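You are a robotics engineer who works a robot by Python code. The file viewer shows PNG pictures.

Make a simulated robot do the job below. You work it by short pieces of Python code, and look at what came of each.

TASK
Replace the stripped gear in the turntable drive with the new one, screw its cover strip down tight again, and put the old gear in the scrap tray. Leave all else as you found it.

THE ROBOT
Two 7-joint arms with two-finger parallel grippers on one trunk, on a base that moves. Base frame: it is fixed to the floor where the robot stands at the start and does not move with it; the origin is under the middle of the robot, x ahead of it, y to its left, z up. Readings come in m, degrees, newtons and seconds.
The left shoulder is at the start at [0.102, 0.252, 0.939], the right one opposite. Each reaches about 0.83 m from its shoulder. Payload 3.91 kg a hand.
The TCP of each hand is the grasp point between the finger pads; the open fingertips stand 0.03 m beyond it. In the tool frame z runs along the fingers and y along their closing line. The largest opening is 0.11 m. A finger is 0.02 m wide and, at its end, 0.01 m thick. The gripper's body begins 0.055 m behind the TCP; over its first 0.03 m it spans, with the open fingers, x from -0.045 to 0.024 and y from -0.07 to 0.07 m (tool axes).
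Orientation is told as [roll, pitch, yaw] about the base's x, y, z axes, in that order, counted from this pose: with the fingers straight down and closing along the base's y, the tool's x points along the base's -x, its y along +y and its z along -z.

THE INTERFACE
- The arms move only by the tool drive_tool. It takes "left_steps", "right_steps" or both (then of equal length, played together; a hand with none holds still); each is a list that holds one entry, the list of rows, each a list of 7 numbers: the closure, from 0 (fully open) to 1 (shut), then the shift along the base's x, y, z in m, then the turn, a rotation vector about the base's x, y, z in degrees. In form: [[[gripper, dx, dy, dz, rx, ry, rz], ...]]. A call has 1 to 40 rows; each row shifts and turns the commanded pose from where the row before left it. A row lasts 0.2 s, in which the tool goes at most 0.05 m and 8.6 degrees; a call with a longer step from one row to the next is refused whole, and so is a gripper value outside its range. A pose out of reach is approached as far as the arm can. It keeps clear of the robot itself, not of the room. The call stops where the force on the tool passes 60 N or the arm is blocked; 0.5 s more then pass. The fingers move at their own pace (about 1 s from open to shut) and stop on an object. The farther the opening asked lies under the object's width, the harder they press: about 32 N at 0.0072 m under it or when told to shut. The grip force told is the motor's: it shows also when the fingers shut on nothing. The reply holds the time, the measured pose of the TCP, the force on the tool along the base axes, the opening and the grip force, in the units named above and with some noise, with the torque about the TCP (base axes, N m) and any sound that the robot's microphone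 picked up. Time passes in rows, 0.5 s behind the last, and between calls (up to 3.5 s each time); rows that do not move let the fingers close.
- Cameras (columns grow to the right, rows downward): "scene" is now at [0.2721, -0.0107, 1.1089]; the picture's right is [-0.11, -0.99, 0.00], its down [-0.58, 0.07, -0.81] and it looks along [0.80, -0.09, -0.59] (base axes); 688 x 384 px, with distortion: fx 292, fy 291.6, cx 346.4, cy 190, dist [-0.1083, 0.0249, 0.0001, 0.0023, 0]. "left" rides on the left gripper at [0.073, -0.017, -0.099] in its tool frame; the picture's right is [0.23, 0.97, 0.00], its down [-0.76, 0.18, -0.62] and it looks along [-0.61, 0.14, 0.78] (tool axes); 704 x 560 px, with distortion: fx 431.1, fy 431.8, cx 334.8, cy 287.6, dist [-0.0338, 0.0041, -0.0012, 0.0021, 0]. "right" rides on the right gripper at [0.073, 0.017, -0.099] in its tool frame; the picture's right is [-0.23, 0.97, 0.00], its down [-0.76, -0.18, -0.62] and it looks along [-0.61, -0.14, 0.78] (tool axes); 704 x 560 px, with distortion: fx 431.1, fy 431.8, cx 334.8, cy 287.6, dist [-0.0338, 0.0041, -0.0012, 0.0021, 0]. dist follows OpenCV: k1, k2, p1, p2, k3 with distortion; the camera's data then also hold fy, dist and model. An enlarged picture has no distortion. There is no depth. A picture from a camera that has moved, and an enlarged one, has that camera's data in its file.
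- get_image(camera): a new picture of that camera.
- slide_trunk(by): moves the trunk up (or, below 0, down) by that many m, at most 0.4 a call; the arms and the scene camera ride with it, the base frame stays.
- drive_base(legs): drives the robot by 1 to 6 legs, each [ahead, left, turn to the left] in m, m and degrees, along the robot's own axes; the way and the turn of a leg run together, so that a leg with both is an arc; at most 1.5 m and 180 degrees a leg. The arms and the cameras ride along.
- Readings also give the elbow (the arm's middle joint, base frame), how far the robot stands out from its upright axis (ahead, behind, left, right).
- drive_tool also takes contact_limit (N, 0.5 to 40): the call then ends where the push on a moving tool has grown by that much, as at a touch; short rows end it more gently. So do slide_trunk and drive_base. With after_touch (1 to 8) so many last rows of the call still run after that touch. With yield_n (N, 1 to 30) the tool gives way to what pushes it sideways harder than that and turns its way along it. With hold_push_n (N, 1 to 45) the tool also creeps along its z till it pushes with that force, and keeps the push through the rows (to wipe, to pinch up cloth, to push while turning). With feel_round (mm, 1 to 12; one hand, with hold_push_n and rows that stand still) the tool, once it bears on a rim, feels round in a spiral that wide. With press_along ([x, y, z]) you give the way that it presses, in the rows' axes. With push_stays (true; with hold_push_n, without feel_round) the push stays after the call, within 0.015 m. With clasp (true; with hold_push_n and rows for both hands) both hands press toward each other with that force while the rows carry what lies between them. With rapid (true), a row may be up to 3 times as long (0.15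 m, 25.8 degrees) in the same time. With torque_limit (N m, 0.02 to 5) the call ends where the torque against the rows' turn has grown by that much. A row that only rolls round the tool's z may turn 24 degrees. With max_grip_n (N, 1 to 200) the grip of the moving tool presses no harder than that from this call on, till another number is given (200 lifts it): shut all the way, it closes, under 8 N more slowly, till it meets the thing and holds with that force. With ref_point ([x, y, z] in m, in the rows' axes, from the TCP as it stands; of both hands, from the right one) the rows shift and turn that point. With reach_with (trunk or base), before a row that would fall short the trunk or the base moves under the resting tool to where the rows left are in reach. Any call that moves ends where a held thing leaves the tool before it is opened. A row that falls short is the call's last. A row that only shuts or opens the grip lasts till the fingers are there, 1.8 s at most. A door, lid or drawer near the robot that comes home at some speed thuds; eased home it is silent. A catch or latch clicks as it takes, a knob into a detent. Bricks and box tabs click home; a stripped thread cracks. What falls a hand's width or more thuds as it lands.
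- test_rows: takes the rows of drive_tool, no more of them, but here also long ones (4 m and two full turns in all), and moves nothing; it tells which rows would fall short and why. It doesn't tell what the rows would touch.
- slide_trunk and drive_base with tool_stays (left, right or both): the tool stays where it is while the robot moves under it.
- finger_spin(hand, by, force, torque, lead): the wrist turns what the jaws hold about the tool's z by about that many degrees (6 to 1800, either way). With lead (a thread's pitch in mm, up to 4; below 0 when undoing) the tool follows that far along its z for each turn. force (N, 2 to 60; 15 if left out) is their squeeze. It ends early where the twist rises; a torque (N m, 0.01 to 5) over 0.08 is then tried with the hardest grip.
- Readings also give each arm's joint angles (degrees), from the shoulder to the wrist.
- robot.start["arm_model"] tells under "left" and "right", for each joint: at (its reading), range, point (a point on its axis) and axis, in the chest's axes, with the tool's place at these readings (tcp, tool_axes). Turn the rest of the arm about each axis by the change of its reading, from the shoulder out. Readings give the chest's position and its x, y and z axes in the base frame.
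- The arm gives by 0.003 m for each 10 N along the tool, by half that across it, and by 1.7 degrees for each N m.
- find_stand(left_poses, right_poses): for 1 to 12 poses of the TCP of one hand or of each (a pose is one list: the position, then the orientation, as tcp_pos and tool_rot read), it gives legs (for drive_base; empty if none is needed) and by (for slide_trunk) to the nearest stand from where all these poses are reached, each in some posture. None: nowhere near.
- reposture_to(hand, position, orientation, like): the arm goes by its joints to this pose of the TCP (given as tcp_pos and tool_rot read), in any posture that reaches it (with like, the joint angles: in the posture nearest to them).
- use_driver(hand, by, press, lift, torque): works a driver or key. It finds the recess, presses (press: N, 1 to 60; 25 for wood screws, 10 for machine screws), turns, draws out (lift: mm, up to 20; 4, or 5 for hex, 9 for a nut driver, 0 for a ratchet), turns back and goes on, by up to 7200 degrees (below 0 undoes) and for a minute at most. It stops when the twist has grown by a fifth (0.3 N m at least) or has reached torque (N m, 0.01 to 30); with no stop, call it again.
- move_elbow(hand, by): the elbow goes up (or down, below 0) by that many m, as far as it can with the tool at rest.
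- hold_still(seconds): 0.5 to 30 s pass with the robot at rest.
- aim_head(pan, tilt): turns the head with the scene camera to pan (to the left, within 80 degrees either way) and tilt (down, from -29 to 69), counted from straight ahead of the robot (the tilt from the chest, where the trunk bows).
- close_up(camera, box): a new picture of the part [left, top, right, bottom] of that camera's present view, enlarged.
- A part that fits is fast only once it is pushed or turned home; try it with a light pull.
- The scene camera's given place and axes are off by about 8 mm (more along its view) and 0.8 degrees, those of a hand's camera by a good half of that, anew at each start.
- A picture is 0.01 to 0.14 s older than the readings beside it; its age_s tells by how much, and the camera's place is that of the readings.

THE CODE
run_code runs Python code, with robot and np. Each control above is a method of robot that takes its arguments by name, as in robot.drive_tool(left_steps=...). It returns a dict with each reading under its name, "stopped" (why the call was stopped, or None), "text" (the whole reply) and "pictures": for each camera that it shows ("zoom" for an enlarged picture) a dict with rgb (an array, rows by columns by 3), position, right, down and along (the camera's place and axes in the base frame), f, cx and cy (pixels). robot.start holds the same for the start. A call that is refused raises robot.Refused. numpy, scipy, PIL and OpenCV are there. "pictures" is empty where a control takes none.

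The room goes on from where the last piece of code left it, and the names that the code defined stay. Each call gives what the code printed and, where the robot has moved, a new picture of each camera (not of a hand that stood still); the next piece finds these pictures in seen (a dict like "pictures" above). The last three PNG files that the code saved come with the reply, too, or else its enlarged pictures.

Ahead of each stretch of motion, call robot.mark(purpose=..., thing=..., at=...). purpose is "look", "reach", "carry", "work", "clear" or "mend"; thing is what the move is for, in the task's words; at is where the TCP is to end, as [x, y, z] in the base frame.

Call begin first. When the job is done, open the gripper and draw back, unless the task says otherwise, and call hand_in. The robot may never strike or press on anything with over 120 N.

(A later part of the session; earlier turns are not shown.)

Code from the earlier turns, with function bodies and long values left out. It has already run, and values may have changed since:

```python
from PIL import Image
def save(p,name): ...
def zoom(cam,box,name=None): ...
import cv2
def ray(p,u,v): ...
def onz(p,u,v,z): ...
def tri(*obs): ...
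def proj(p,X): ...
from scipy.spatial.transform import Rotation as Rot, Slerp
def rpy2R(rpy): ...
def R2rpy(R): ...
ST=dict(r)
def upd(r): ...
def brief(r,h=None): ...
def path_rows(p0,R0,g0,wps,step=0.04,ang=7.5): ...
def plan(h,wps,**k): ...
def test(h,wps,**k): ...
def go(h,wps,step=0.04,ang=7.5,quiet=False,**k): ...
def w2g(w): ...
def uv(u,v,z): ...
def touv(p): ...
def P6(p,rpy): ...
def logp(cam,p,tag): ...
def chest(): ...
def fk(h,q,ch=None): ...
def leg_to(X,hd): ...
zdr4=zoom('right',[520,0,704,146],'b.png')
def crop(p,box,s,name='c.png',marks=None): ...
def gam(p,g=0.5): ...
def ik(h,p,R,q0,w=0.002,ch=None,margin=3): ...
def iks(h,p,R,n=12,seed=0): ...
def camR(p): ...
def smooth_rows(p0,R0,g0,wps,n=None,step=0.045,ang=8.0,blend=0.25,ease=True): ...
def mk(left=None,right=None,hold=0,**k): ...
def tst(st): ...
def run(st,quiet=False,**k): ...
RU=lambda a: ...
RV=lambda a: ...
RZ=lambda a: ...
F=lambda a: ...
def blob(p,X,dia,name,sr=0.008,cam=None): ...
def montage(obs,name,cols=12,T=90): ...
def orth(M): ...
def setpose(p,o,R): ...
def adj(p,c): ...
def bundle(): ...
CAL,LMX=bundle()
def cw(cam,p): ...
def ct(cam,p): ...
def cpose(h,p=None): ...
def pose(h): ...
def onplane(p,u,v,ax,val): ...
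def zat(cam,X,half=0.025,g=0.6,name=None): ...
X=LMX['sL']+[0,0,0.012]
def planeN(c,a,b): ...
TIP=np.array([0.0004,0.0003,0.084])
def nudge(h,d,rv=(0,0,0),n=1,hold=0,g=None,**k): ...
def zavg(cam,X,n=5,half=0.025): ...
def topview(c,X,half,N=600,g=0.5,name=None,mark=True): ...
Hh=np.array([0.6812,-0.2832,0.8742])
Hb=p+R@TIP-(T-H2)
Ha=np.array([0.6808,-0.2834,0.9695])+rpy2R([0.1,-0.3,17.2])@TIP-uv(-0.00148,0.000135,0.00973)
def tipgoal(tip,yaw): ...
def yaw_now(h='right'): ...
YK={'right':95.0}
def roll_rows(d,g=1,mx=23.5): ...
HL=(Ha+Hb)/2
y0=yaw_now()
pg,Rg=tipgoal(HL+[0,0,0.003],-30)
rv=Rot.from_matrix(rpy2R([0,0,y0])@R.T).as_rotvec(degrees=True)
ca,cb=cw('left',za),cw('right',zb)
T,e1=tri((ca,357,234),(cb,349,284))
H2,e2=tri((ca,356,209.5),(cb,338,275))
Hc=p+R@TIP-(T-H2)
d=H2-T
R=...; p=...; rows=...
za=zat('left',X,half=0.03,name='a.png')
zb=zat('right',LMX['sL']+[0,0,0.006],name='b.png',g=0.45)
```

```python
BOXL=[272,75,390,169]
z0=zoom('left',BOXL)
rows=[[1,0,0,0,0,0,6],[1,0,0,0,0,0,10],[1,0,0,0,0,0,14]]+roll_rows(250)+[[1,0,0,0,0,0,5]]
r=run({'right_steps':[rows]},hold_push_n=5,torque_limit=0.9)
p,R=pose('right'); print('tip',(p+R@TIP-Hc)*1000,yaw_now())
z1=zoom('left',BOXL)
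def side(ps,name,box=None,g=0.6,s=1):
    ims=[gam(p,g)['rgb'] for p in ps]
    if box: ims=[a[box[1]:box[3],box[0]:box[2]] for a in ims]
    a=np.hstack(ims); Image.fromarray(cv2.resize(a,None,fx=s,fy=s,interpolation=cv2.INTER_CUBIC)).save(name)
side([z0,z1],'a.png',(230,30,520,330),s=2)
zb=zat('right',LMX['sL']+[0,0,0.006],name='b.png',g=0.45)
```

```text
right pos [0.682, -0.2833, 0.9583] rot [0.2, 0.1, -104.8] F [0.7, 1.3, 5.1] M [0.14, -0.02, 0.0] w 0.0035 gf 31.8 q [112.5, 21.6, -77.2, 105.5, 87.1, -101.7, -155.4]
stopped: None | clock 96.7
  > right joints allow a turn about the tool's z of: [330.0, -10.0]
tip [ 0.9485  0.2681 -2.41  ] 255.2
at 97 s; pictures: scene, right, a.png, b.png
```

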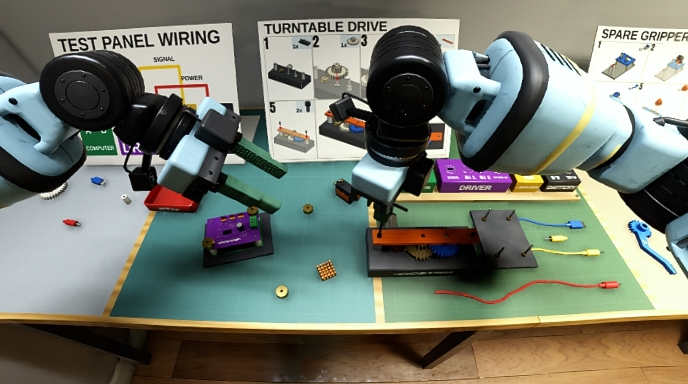

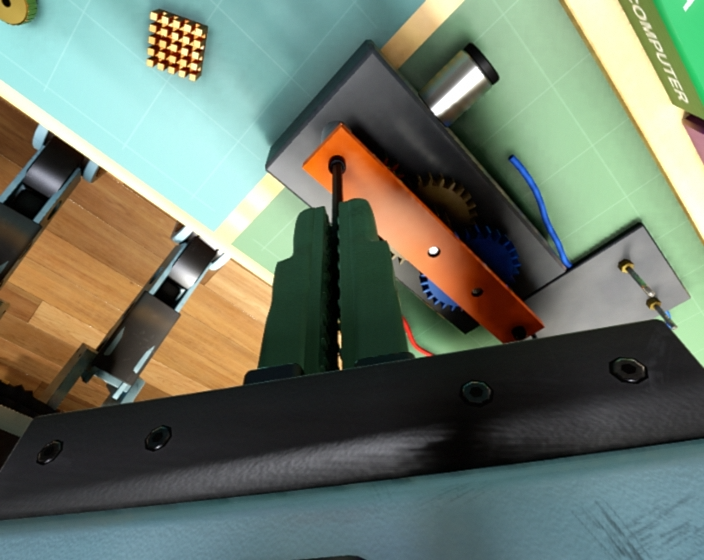

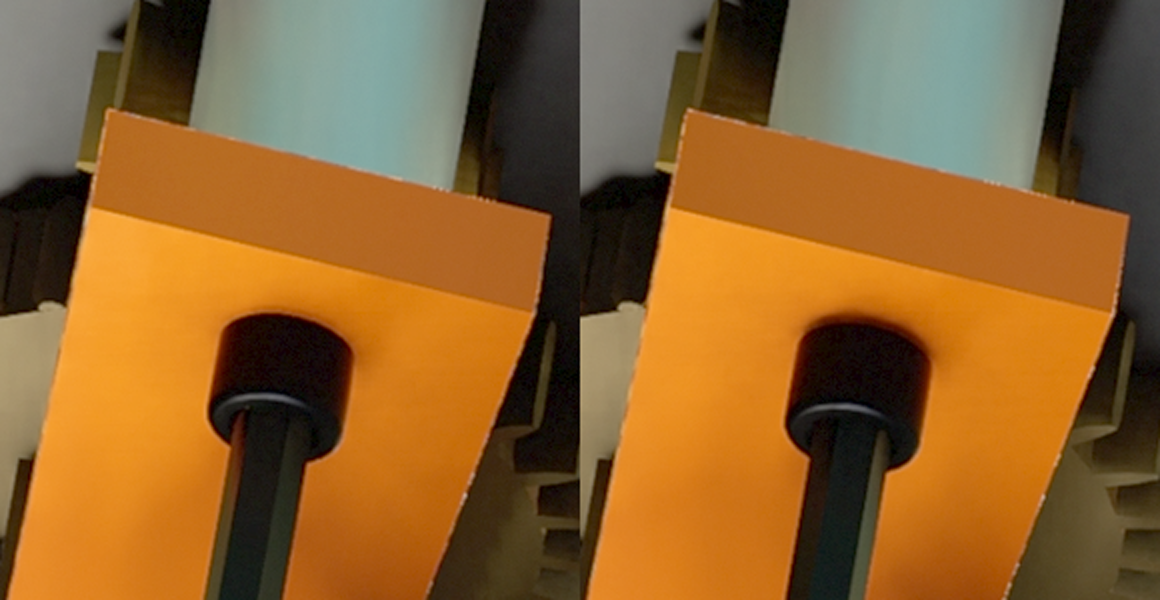

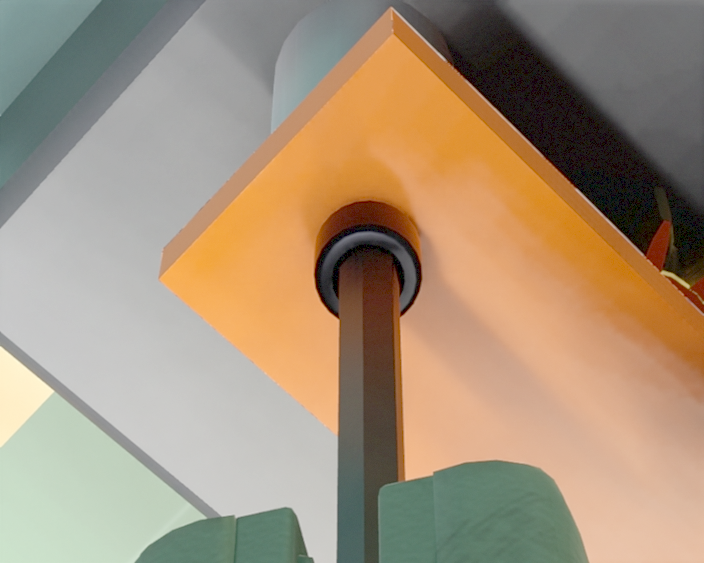

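```python
SEAT={'L':np.array([0.6821,-0.2834,0.9578])}
def line(r,tag=''):
    print(tag,r['right_tcp_pos'],'yaw %.1f'%yaw_now(),'rp',r['right_tool_rot'][:2],'F',r['right_contact_force'],'M',r['right_moment'],'w',r['right_grip_width'],r['stopped'] or '',[l for l in r['text'].split('\n') if 'sound' in l or 'heard' in l] or '')
def undo_stroke(seat,back=303,end=255,push=4):
    p,R=pose('right'); zf=p[2]
    r=run({'right_steps':[[[1,0,0,0.003,0,0,-3],[1,0,0,0.003,0,0,0],[1,0,0,0,0,0,-8]]+roll_rows(-(back-19))+[[1,0,0,0,0,0,-8]]]},quiet=True); line(r,' back')
    p,R=pose('right'); d=np.r_[(seat[:2]-p[:2])*0.6,zf+0.0003-p[2]]
    r=nudge('right',d,n=2,quiet=True); line(r,' in  ')
    tot=end-yaw_now()
    r=run({'right_steps':[[[1,0,0,0,0,0,8],[1,0,0,0,0,0,15]]+roll_rows(tot-31)+[[1,0,0,0,0,0,8]]]},hold_push_n=push,torque_limit=0.6,quiet=True); line(r,'turn ')
    return r
zs=[z1]
for i in range(2):
    r=undo_stroke(SEAT['L']); zs.append(zoom('left',BOXL))
    if r['stopped']: break
side(zs,'a.png',(250,60,470,300),s=2)
```

```text
back [0.6814, -0.2847, 0.9624] yaw -47.6 rp [0.3, -0.2] F [-0.1, -0.2, -0.9] M [0.01, -0.02, -0.03] w 0.0035  
 in   [0.6814, -0.2841, 0.9579] yaw -47.7 rp [0.3, -0.2] F [-0.7, -0.2, -0.1] M [0.06, -0.01, -0.05] w 0.0035  
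turn  [0.6814, -0.2836, 0.9583] yaw 254.7 rp [0.2, 0.0] F [0.4, -0.6, 5.0] M [-0.03, 0.06, -0.01] w 0.0035  
 back [0.6828, -0.2843, 0.9627] yaw -48.2 rp [0.1, 0.1] F [0.0, -0.5, 0.1] M [0.02, 0.02, -0.03] w 0.0035  
 in   [0.6827, -0.2827, 0.9585] yaw -48.3 rp [-0.1, -0.2] F [-0.4, -1.1, 0.5] M [-0.11, 0.06, 0.0] w 0.0035  
turn  [0.6827, -0.2832, 0.9583] yaw 255.4 rp [-0.1, -0.1] F [-0.8, -1.5, 4.8] M [-0.08, 0.08, -0.01] w 0.0035
at 114 s; pictures: scene, a.png
```

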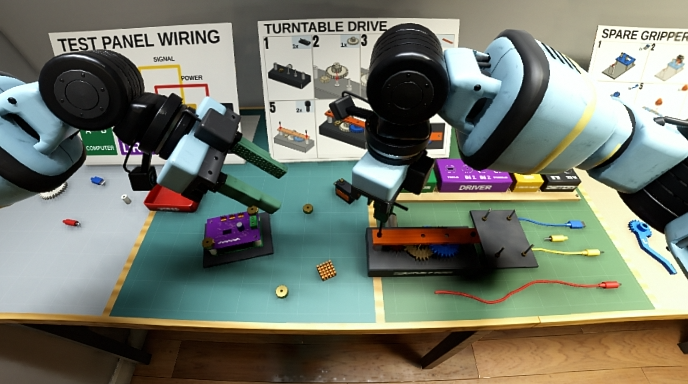

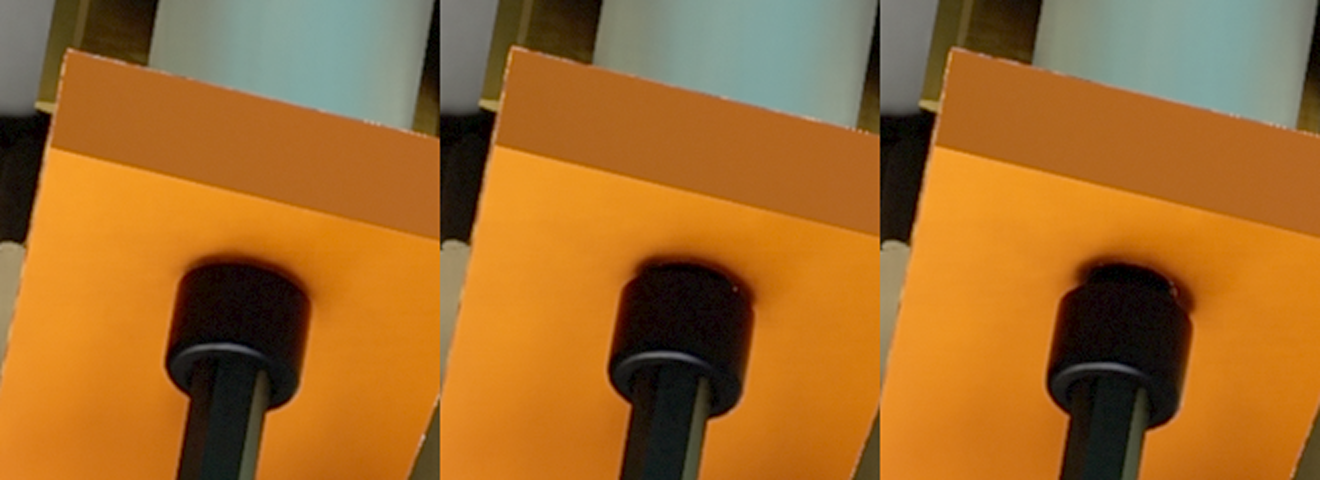

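```python
print('head in tool after stroke 1',onplane(ct('right',zb),368.5,274,0,0.0004))
BOXR=[278,115,396,209]
zb1=zoom('right',BOXR); save(gam(zb1,0.45),'a.png')
print(proj(ct('right',zb1),onplane(ct('right',zb),368.5,274,0,0.0004)))
zl=zoom('left',[180,90,480,329]); save(gam(zl,0.5),'b.png')
zc=zat('scene',uv(0.568,-0.47,0.93),half=0.1,name='c.png')
```

```text
head in tool after stroke 1 [0.0004 0.0001 0.0818]
[353.3801 312.7215]
at 114 s; pictures: a.png, b.png, c.png
```

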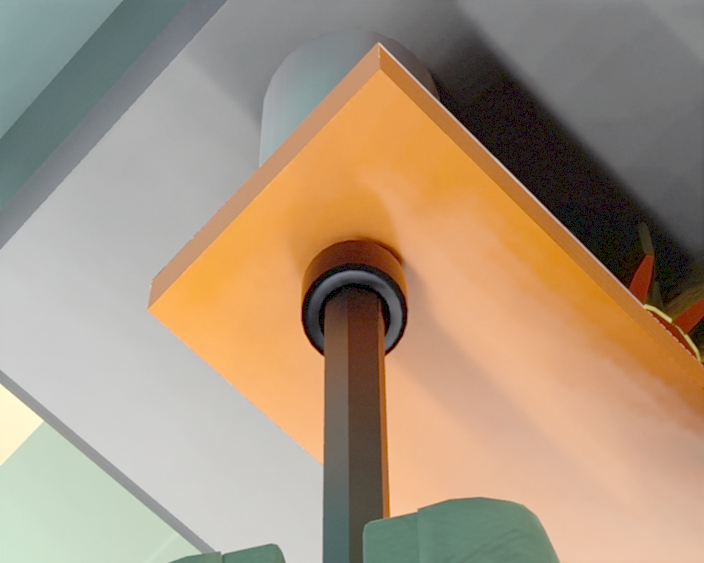

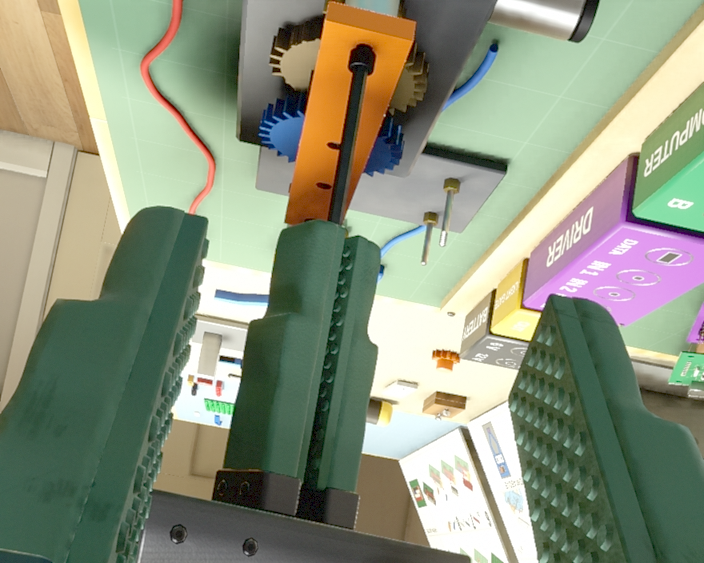

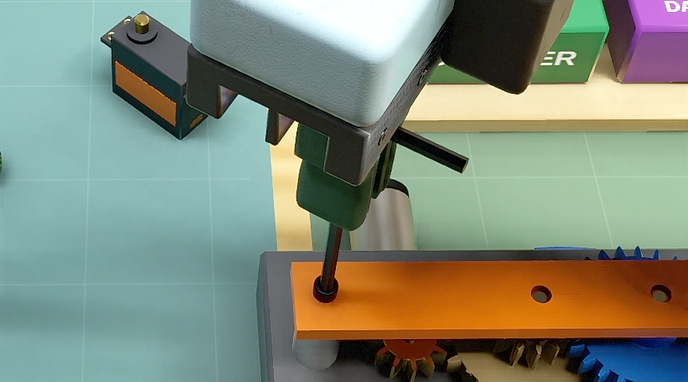

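```python
def tmatch(a,b,box,sr=90,ch=0):
    A=a['rgb'][...,ch].astype(np.float32);B=b['rgb'][...,ch].astype(np.float32)
    t=A[box[1]:box[3],box[0]:box[2]]; x0=max(box[0]-sr,0);y0=max(box[1]-sr,0)
    m=cv2.matchTemplate(B[y0:box[3]+sr,x0:box[2]+sr],t,cv2.TM_CCOEFF_NORMED); _,v,_,(x,y)=cv2.minMaxLoc(m)
    sub=lambda l,c,r_:0.5*(l-r_)/(l-2*c+r_)
    dx=sub(*m[y,x-1:x+2]) if 0<x<m.shape[1]-1 else 0; dy=sub(*m[y-1:y+2,x]) if 0<y<m.shape[0]-1 else 0
    return np.array([x+x0-box[0]+dx,y+y0-box[1]+dy]),v
zref=zs[1]
def riseL(z):
    a,v=tmatch(zref,z,(325,212,415,280)); b,_=tmatch(zref,z,(265,70,330,150),sr=20); return (a-b),v
base0=riseL(z0)[0]
sc=np.linalg.norm(proj(cw('left',z0),Hh+[0,0,0.001])-proj(cw('left',z0),Hh)); print(sc)
print([((riseL(z)[0]-base0)/sc).round(2) for z in zs])
def undo_stroke(dxy=(0,0),back=303,push=4,lift=0.006):
    rows=[[1,0,0,lift/2,0,0,-3],[1,0,0,lift/2,0,0,0],[1,dxy[0],dxy[1],0,0,0,-8]]+roll_rows(-(back-19))+[[1,0,0,0,0,0,-8],[1,0,0,0,0,0,0]]+[[1,0,0,-(lift-0.001)/2,0,0,0]]*2
    r=run({'right_steps':[rows]},quiet=True); line(r,' in  ')
    r=run({'right_steps':[[[1,0,0,0,0,0,8],[1,0,0,0,0,0,15]]+roll_rows(back-31)+[[1,0,0,0,0,0,8]]]},hold_push_n=push,torque_limit=0.6,quiet=True); line(r,'turn ')
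    return r
last=(riseL(zs[-1])[0]-base0)[1]/sc
for i in range(3):
    r=undo_stroke((-0.0003,-0.0005) if i==0 else (0,0)); zs.append(zoom('left',BOXL))
    a,v=riseL(zs[-1]); h=(a-base0)[1]/sc; print('rise',h,v)
    if r['stopped'] or h-last<0.45: break
    last=h
side(zs[-3:],'a.png',(250,60,470,360),s=2)
```

```text
8.006566960798772
[array([-0.11,  0.59]), array([-0.23,  1.24]), array([-0.34,  1.89])]
 in   [0.6826, -0.283, 0.9583] yaw -47.9 rp [0.1, -0.1] F [-0.8, -0.7, 1.6] M [-0.01, 0.02, 0.01] w 0.0035  
turn  [0.682, -0.2832, 0.9593] yaw 255.4 rp [0.1, 0.2] F [0.2, 0.0, 6.0] M [-0.03, -0.07, -0.01] w 0.0035  
rise 2.5459138090308473 0.998462975025177
 in   [0.6824, -0.2829, 0.9593] yaw -47.8 rp [-0.1, 0.0] F [0.4, -0.1, 2.2] M [0.03, -0.04, 0.0] w 0.0035  
turn  [0.681, -0.2836, 0.961] yaw 254.9 rp [0.3, 0.4] F [0.4, 0.0, 5.2] M [0.01, -0.04, -0.01] w 0.0035  
rise 3.215529203725629 0.9972800612449646
 in   [0.6816, -0.2839, 0.9614] yaw -47.9 rp [0.0, -0.1] F [0.8, 0.3, -0.1] M [-0.05, 0.02, 0.0] w 0.0035  
turn  [0.6818, -0.2843, 0.9616] yaw 255.0 rp [-0.1, -0.1] F [-1.4, 0.3, 4.9] M [0.03, 0.13, 0.01] w 0.0035  
rise 3.718627654083459 0.9959842562675476
at 139 s; pictures: scene, a.png
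```

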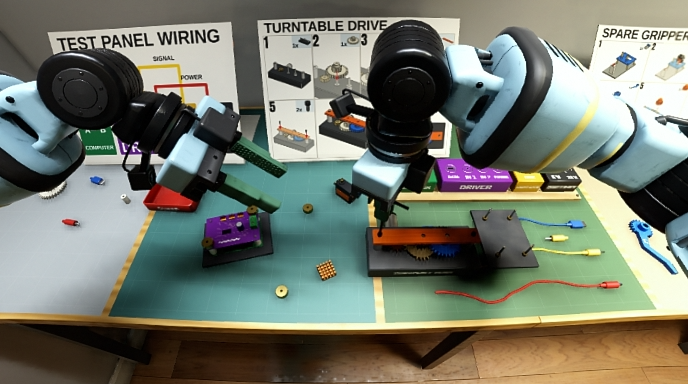

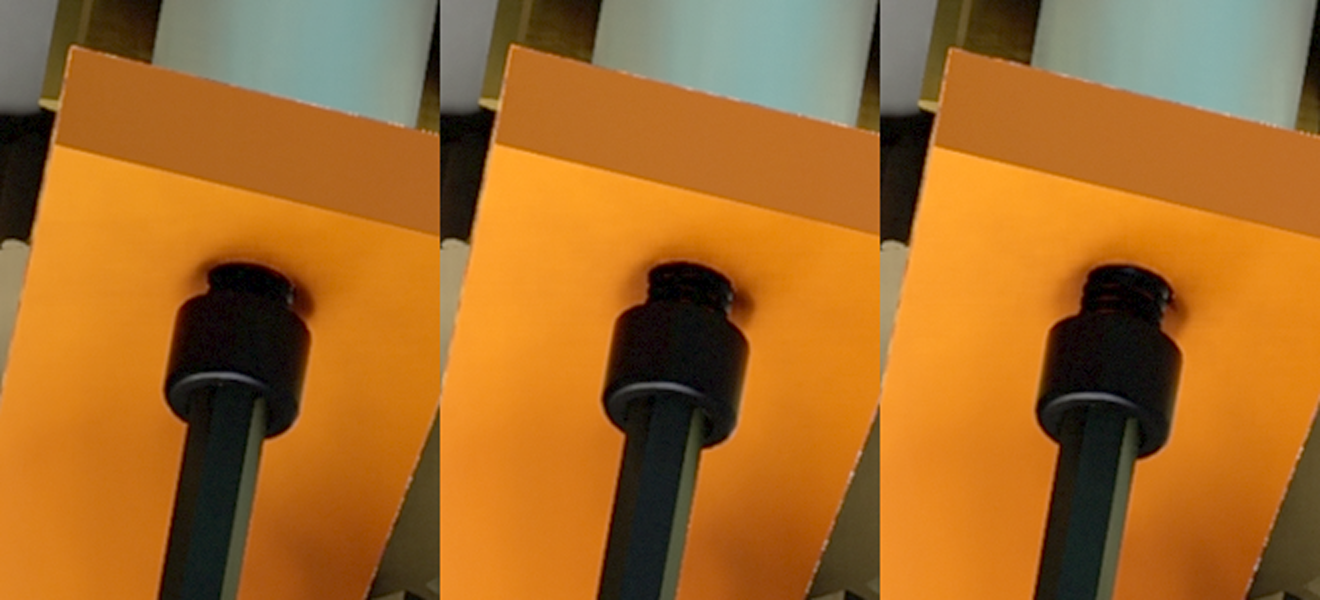

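```python
print([((riseL(z)[0]-base0)/sc).round(2) for z in zs])
last=(riseL(zs[-1])[0]-base0)[1]/sc
for i in range(3):
    r=undo_stroke((-0.0002,0) if i==0 else (0,0)); zs.append(zoom('left',BOXL))
    a,v=riseL(zs[-1]); h=(a-base0)[1]/sc; print('rise',(a-base0)/sc,v)
    if r['stopped'] or h-last<0.45: break
    last=h
side(zs[-3:],'a.png',(250,60,470,360),s=2)
print(r['text'][-200:])
```

```text
[array([-0.11,  0.59]), array([-0.23,  1.24]), array([-0.34,  1.89]), array([-0.46,  2.55]), array([-0.58,  3.22]), array([-0.91,  3.72])]
 in   [0.682, -0.2848, 0.9613] yaw -48.1 rp [0.1, 0.0] F [-0.5, -0.1, 1.8] M [0.04, 0.0, 0.0] w 0.0035  
turn  [0.6822, -0.2847, 0.9613] yaw 255.5 rp [0.2, 0.1] F [1.2, 0.5, 5.3] M [-0.01, 0.0, 0.0] w 0.0035  
rise [-0.557   3.8568] 0.9927706122398376
]
stands out: [0.532, 0.299, 0.572, 0.41]
chest position: [0.2816, -0.3512, 1.1227]
chest axes: [[0.8391, 0.254, -0.4811], [-0.2898, 0.9571, 0.0], [0.4604, 0.1394, 0.8767]]
head pan, tilt: [0.0, 49.9]
at 148 s; pictures: scene, a.png
```

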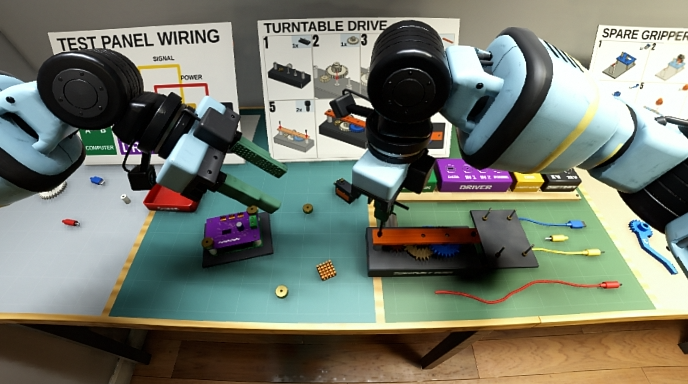

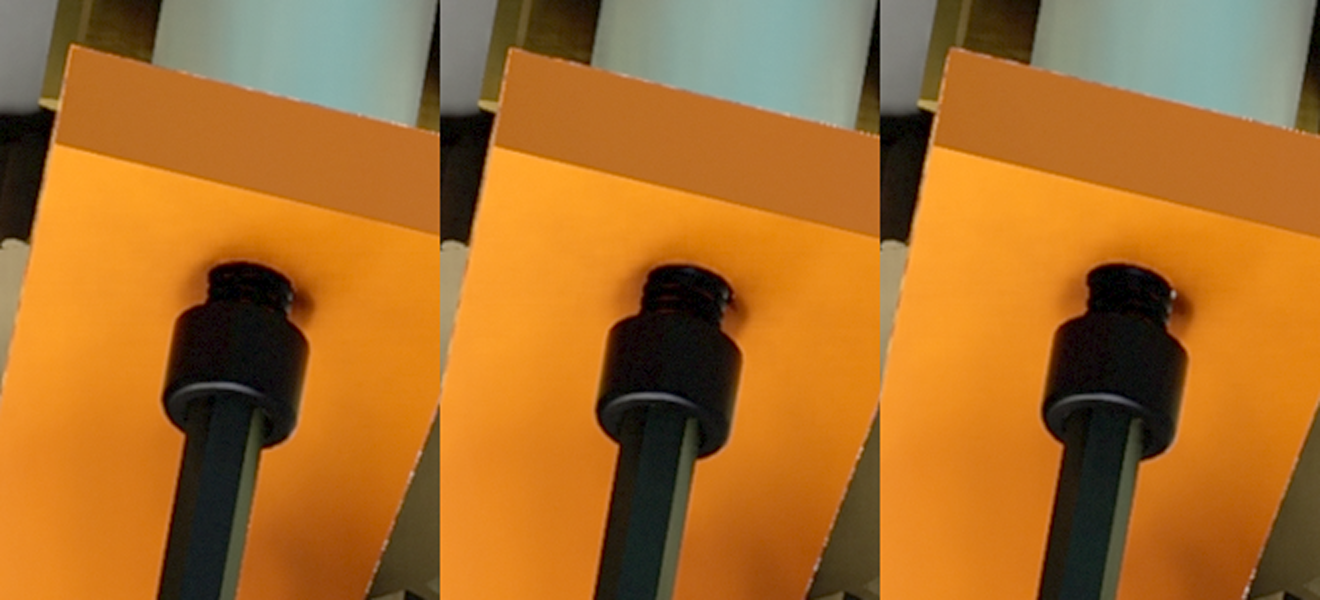

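```python
dLR=LMX['sR']-LMX['sL']; dLR[2]=0
robot.mark(purpose='reach',thing='cover strip screw',at=F(SEAT['L']+dLR))
r=nudge('right',[0,0,0.011],n=3,quiet=True); line(r)
z=zoom('left',BOXL); print((riseL(z)[0]-base0)/sc); save(gam(z,0.6),'c.png')
if (riseL(z)[0]-base0)[1]/sc<4.3:
    w=np.array([0.4,0.8]+[1]*10+[0.8,0.4]); w/=w.sum()
    rows=[[1,*F((dLR+[0,0,-0.002])*k),0,0,float(-285*k)] for k in w]
    r=run({'right_steps':[rows]},rapid=True)
    XR=LMX['sR']+[0,0,0.006]
    za=zat('left',XR,half=0.03,name='a.png'); zb=zavg('right',XR); save(gam(zb,0.45),'b.png')
```

```text
[0.6829, -0.285, 0.9696] yaw 255.1 rp [0.1, 0.0] F [-0.1, 0.3, 1.0] M [0.02, -0.03, 0.02] w 0.0035  
[-0.8578  3.5438]
right pos [0.7311, -0.4325, 0.9681] rot [0.0, 0.0, -30.0] F [-0.1, -0.6, 0.0] M [0.01, 0.0, -0.02] w 0.0035 gf 31.7 q [115.5, 47.4, -78.0, 115.2, 92.1, -99.6, 114.6]
stopped: None | clock 151.6
  > right joints allow a turn about the tool's z of: [50.0, -280.0]
at 152 s; pictures: scene, right, c.png, a.png, b.png
```

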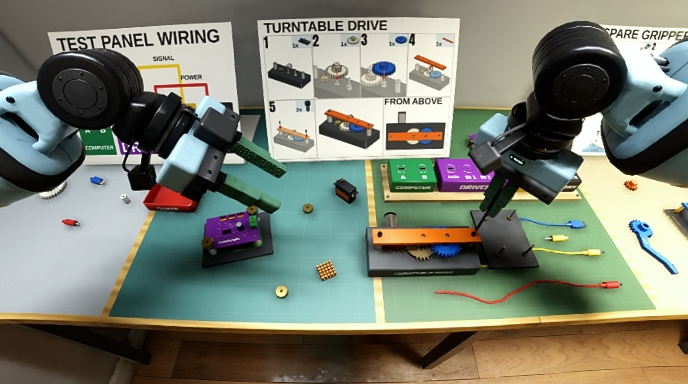

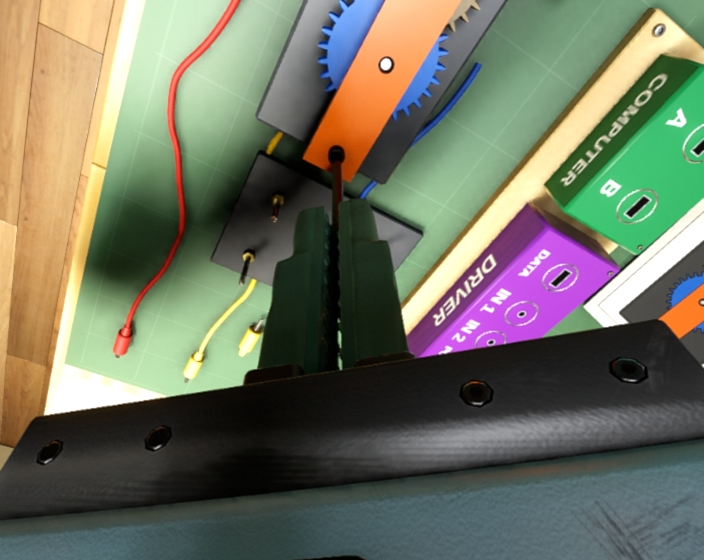

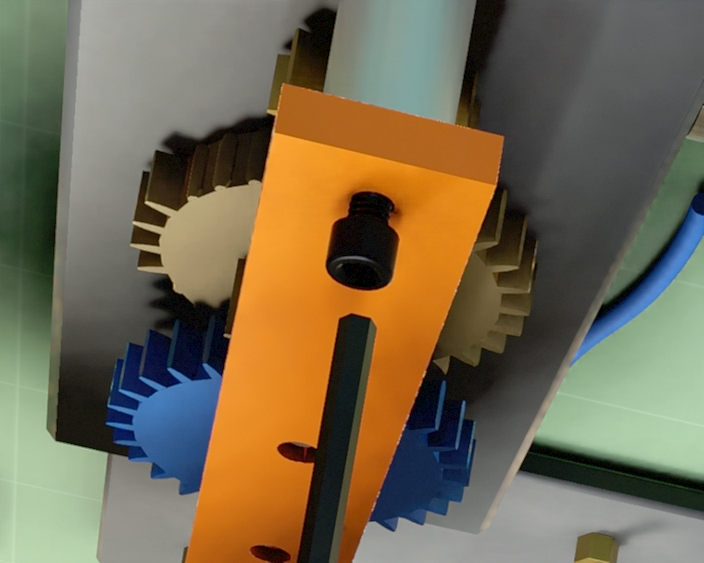

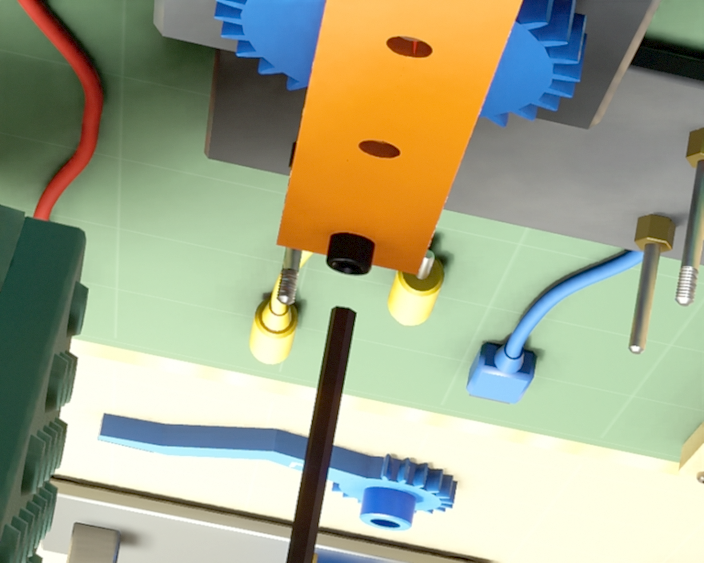

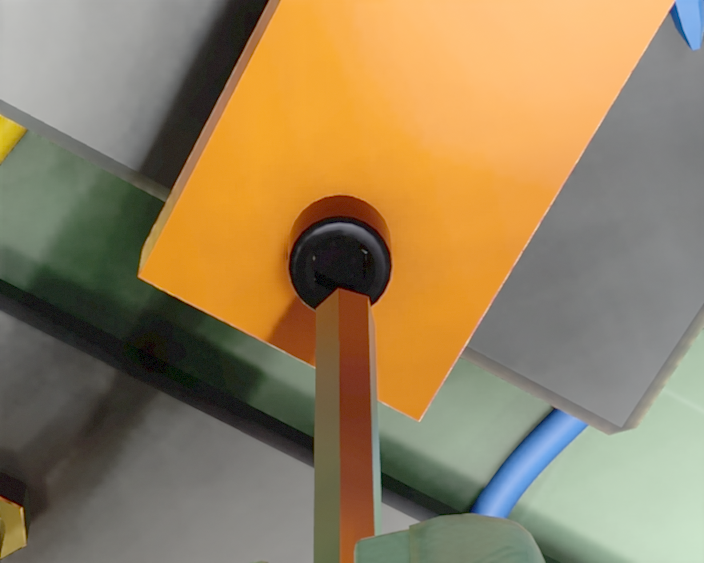

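```python
ca,cb=cw('left',za),cw('right',zb)
print(proj(ct('right',zb),TIP))
T,e1=tri((ca,343.5,311),(cb,345.5,315)); H2,e2=tri((ca,349,263.5),(cb,340,264.5))
print(T,e1,H2,e2,'tip-head uv',touv(T-H2)*1000)
zb=zavg('right',XR,n=10); cb=cw('right',zb)
def stretch(c,lo=0,hi=25):
    q=dict(c); q['rgb']=np.clip((cv2.GaussianBlur(c['rgb'].astype(np.float32),(0,0),0.7)-lo)/(hi-lo),0,1)*255; return q
topview(stretch(cb,0,14),H2,0.006,g=0.7,name='a.png'); topview(stretch(cw('right',zdr4),0,50),H2,0.006,g=0.7,name='b.png')
zc=zavg('scene',XR,n=6); topview(stretch(cw('scene',zc),0,30),H2,0.006,g=0.7,name='c.png')
```

```text
[346.4006 315.4372]
[ 0.7294 -0.4318  0.883 ] [0.0002, 0.0002] [ 0.7288 -0.4317  0.8744] [0.0001, 0.0001] tip-head uv [ 0.5441 -0.2409  8.6253]
at 152 s; pictures: a.png, b.png, c.png
```

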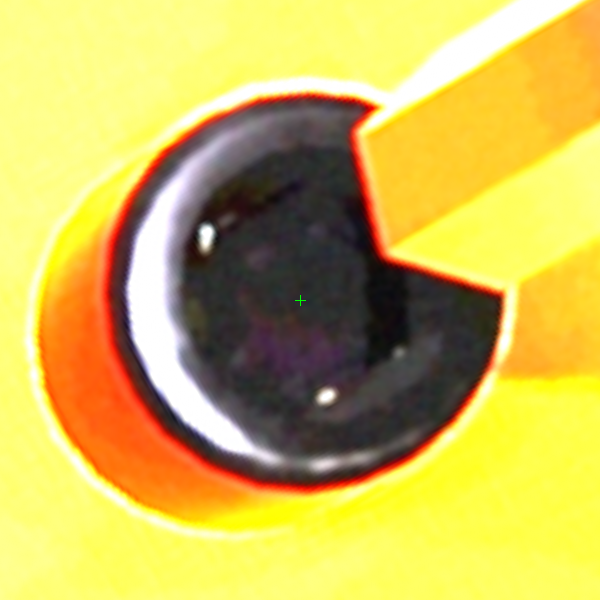

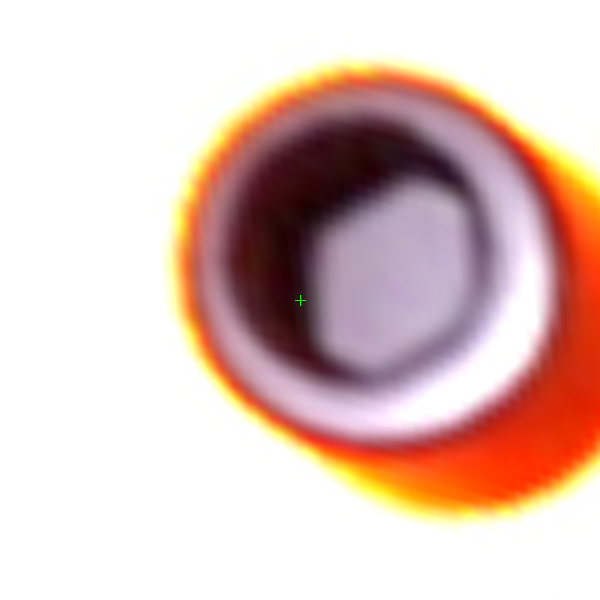

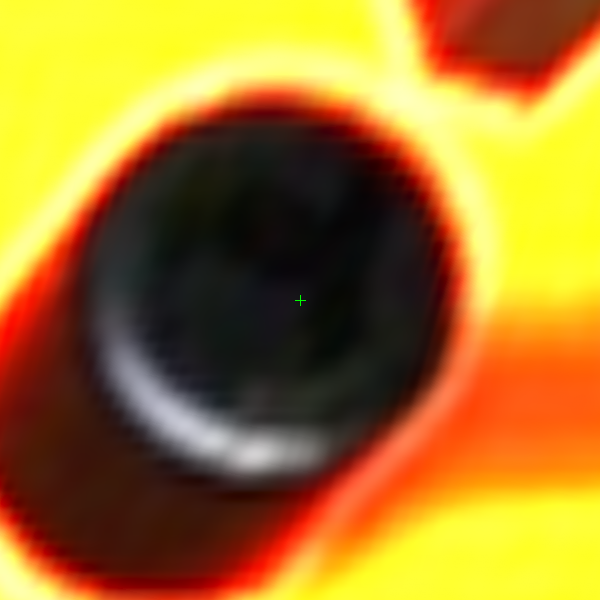

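```python
robot.mark(purpose='work',thing='cover strip screw',at=F(SEAT['L']+dLR))
d=H2-T
r=run({'right_steps':[[[1,float(d[0]/2),float(d[1]/2),-0.0038,0,0,-6.5]]*2]},quiet=True); line(r)
r=run({'right_steps':[[[1,0,0,-0.001,0,0,0]]*7]},contact_limit=5,quiet=True); line(r)
SEAT['R']=pose('right')[0]
BOXL2=[258,140,376,234]
z0R=zoom('left',BOXL2); zb1=zoom('right',BOXR); save(gam(zb1,0.45),'a.png'); save(gam(z0R,0.6),'b.png')
if pose('right')[0][2]<0.958:
    for i in range(7):
        r=run({'right_steps':[[[1,0,0,0,0,0,1.5]]*2]},hold_push_n=8,quiet=True); line(r)
        if i>=2 and abs(r['right_moment'][2])<0.08 or abs(r['right_moment'][2])>0.9: break
```

```text
[0.7303, -0.4329, 0.96] yaw -43.4 rp [0.0, 0.0] F [0.7, 0.0, -0.1] M [-0.01, 0.04, 0.01] w 0.0035  
 [0.7301, -0.433, 0.9571] yaw -43.1 rp [0.0, 0.0] F [-0.5, -0.8, 0.7] M [0.0, -0.01, 0.01] w 0.0035 stopped in row 7 (right hand): the force on the tool changed by as much as was asked; the commanded pose now lies on the row's line, as far along as the tool got 
 [0.73, -0.4331, 0.9571] yaw -40.0 rp [0.3, 0.0] F [-0.9, 0.4, 8.3] M [0.04, 0.11, -0.05] w 0.0035  
 [0.7297, -0.433, 0.9571] yaw -37.2 rp [0.2, -0.2] F [-0.9, -0.7, 8.3] M [0.01, -0.01, -0.04] w 0.0035  
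 [0.7296, -0.4317, 0.957] yaw -34.4 rp [0.4, -0.5] F [0.5, 0.1, 7.4] M [-0.04, -0.06, -0.04] w 0.0035
at 157 s; pictures: scene, right, a.png, b.png
```

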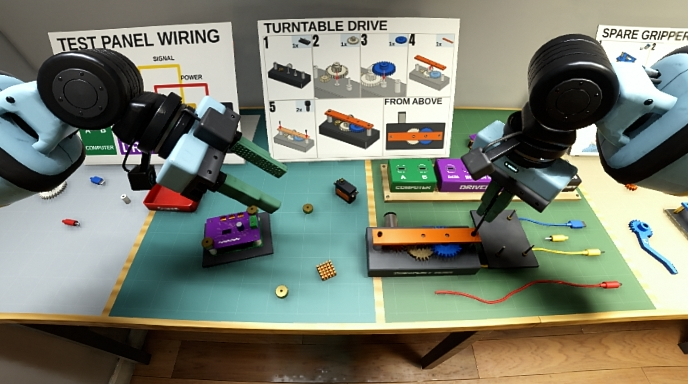

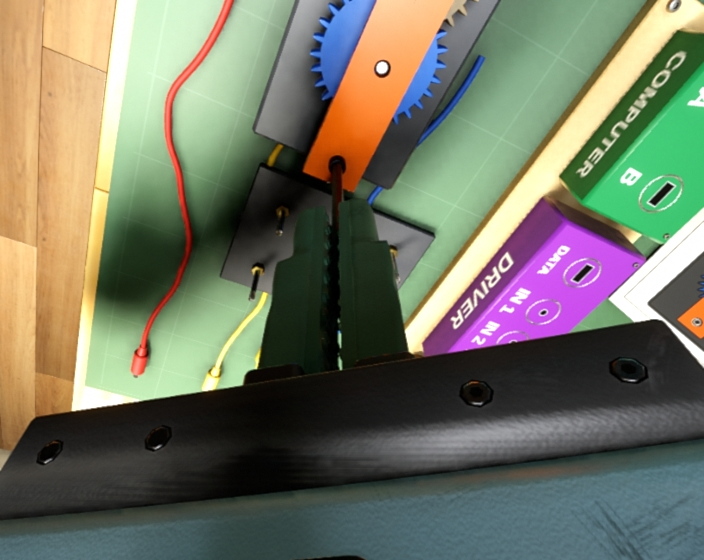

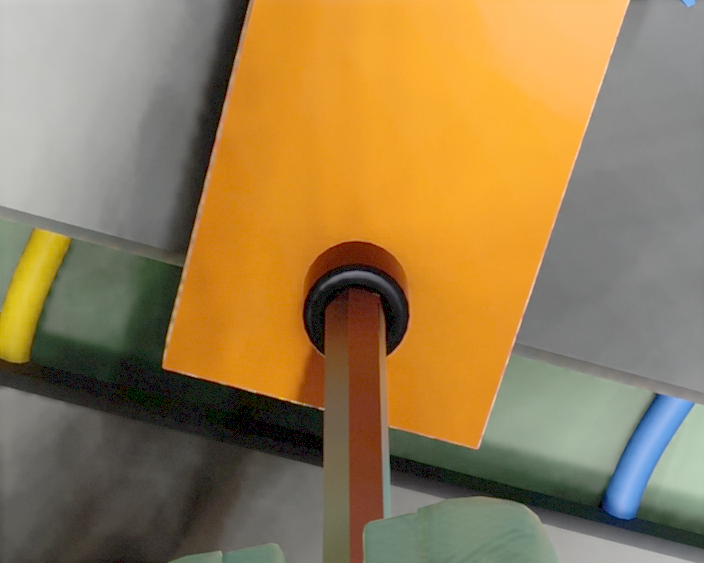

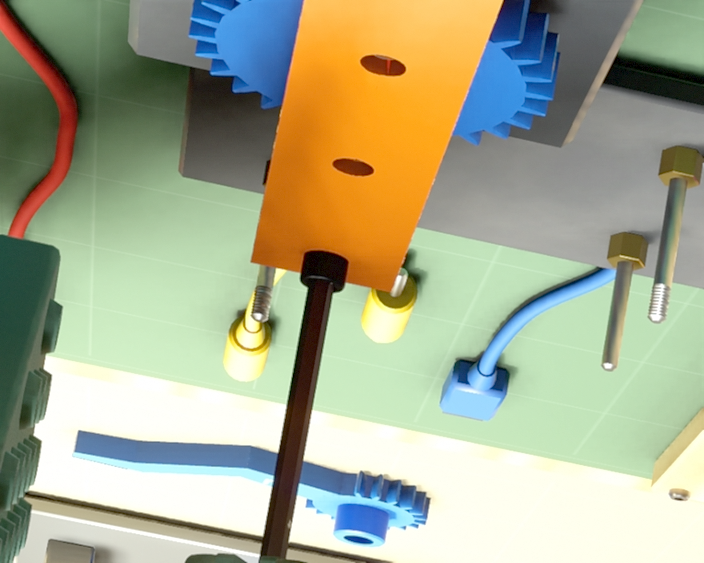

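```python
tot=242-yaw_now()
rows=[[1,0,0,0,0,0,a] for a in (3,3,4,6,10,16)]+roll_rows(tot-50)+[[1,0,0,0,0,0,8]]
r=run({'right_steps':[rows]},hold_push_n=6,torque_limit=0.15,quiet=True); line(r)
z1R=zoom('left',BOXL2); side([z0R,z1R],'a.png',(230,200,430,360),s=3)
```

```text
[0.7301, -0.4334, 0.9574] yaw 242.2 rp [0.0, 0.5] F [0.0, 1.1, 6.4] M [0.13, -0.02, 0.0] w 0.0035
at 161 s; pictures: scene, right, a.png
```

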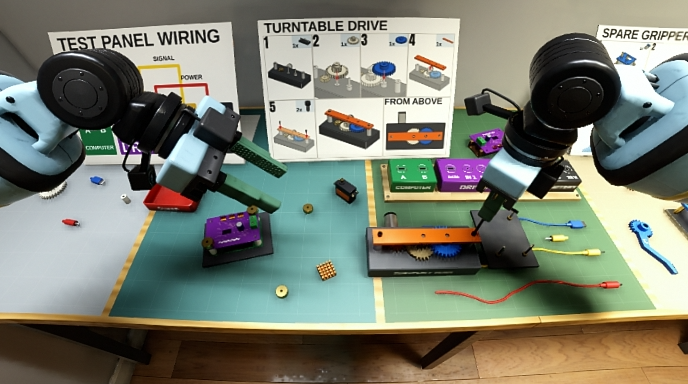

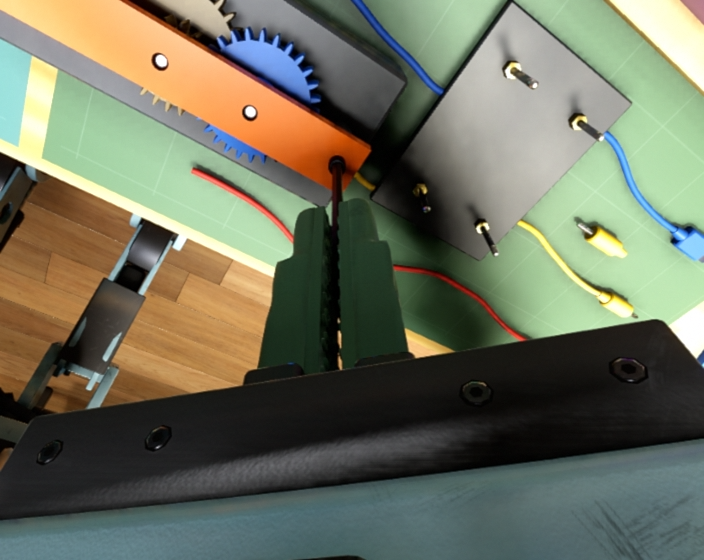

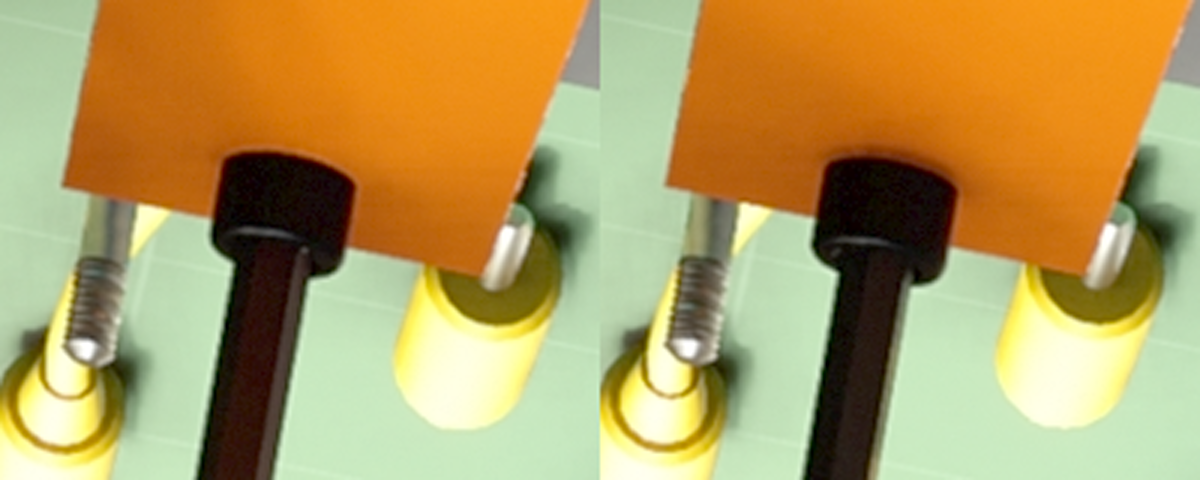

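```python
scR=np.linalg.norm(proj(cw('left',z0R),H2+[0,0,0.001])-proj(cw('left',z0R),H2))
def riseR(z):
    a,v=tmatch(z1R,z,(296,278,352,305),sr=40); b,_=tmatch(z1R,z,(320,150,385,185),sr=20); return (a-b)/scR,v
b0R=riseR(z0R)[0]; last=-b0R[1]; print(last); zsR=[z1R]
for i in range(5):
    r=undo_stroke((0,0.0003) if i==0 else (0,0)); zsR.append(zoom('left',BOXL2))
    a,v=riseR(zsR[-1]); h=(a-b0R)[1]; print('rise',a-b0R,v)
    if r['stopped'] or h-last<0.4: break
    last=h
side(zsR[-3:],'a.png',(250,220,390,350),s=3)
z=zoom('scene',[360,205,495,281],'b.png')
```

```text
0.5520438519648467
 in   [0.7302, -0.433, 0.9574] yaw -60.8 rp [0.0, 0.1] F [0.0, -0.1, 4.0] M [-0.03, 0.02, -0.04] w 0.0035  
turn  [0.7293, -0.4311, 0.9595] yaw 242.7 rp [0.3, 0.1] F [1.9, 1.0, 2.3] M [0.02, -0.09, -0.01] w 0.0035  
rise [-0.2397  1.2235] 0.9953083992004395
 in   [0.7298, -0.4321, 0.962] yaw -60.6 rp [0.2, -0.1] F [-0.1, -0.1, 6.8] M [-0.05, 0.03, 0.04] w 0.0035  
turn  [0.7298, -0.4335, 0.96] yaw 242.4 rp [0.0, 0.4] F [0.1, 1.4, 4.9] M [0.07, -0.01, 0.0] w 0.0035  
rise [-0.3921  1.8716] 0.996017336845398
 in   [0.7307, -0.4327, 0.9589] yaw -60.6 rp [0.0, 0.0] F [0.3, -0.1, -0.2] M [-0.01, -0.01, 0.01] w 0.0035  
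turn  [0.7306, -0.4331, 0.9594] yaw 242.7 rp [0.0, 0.3] F [1.4, 2.1, 5.2] M [0.08, -0.07, 0.01] w 0.0035  
rise [-0.4094  2.511 ] 0.994461178779602
 in   [0.7306, -0.4331, 0.9594] yaw -60.7 rp [0.1, 0.2] F [-0.6, 0.6, 1.2] M [0.04, -0.01, -0.02] w 0.0035  
turn  [0.7298, -0.4324, 0.9596] yaw 242.7 rp [0.0, 0.3] F [1.3, 1.5, 3.1] M [0.13, -0.11, -0.01] w 0.0035  
rise [-0.5664  3.1663] 0.9906012415885925
 in   [0.73, -0.432, 0.9596] yaw -60.7 rp [0.1, -0.1] F [-0.2, 0.2, 2.3] M [0.03, 0.01, 0.0] w 0.0035  
turn  [0.7303, -0.4325, 0.9608] yaw 242.6 rp [-0.1, 0.4] F [-0.1, 1.5, 2.5] M [0.17, 0.02, 0.03] w 0.0035  
rise [-0.6719  3.7982] 0.9903378486633301
at 203 s; pictures: scene, right, a.png, b.png
```

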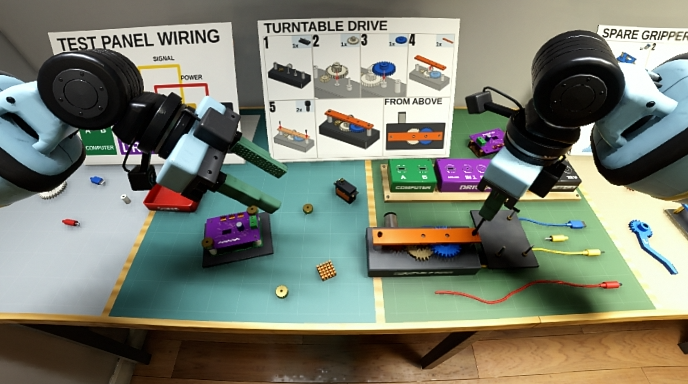

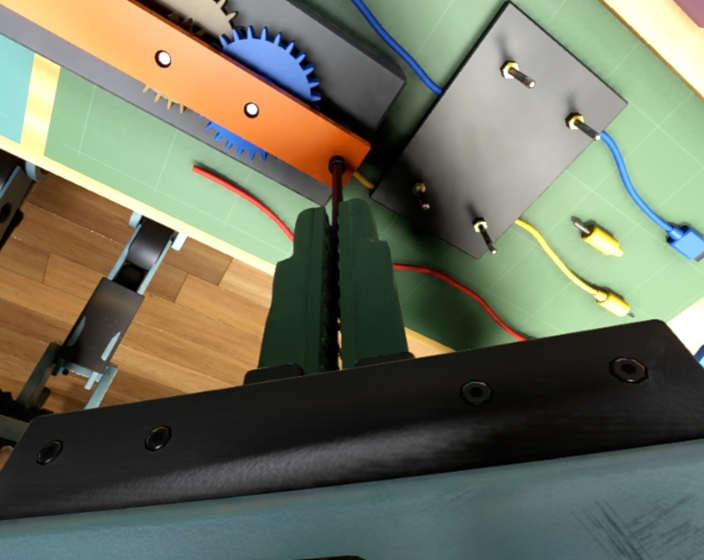

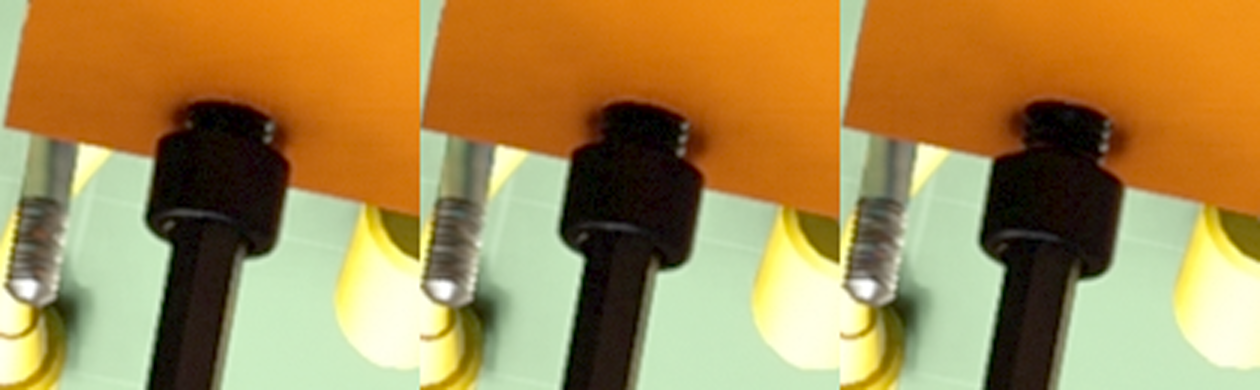

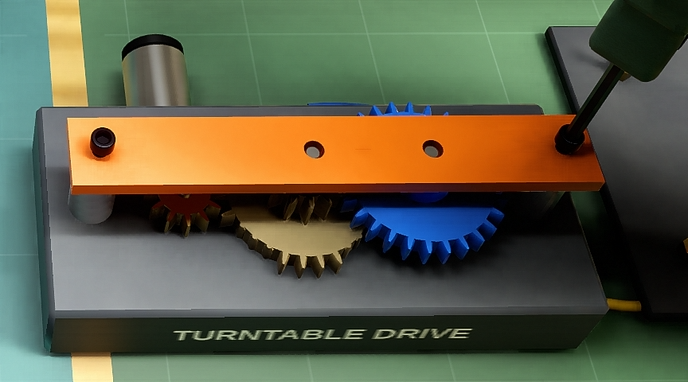

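```python
r=undo_stroke((0.0001,0.0003),back=183); zsR.append(zoom('left',BOXL2))
a,v=riseR(zsR[-1]); print('rise',a-b0R,v)
side(zsR[-3:],'a.png',(250,220,390,350),s=3)
```

```text
in   [0.7303, -0.4323, 0.9608] yaw 59.4 rp [0.3, -0.3] F [1.5, 0.5, 1.0] M [0.02, -0.1, 0.0] w 0.0035  
turn  [0.7288, -0.432, 0.9618] yaw 242.6 rp [0.1, 0.1] F [2.1, 0.2, 5.1] M [-0.04, -0.01, 0.01] w 0.0035  
rise [-0.8609  3.8652] 0.9965322613716125
at 209 s; pictures: scene, a.png
```

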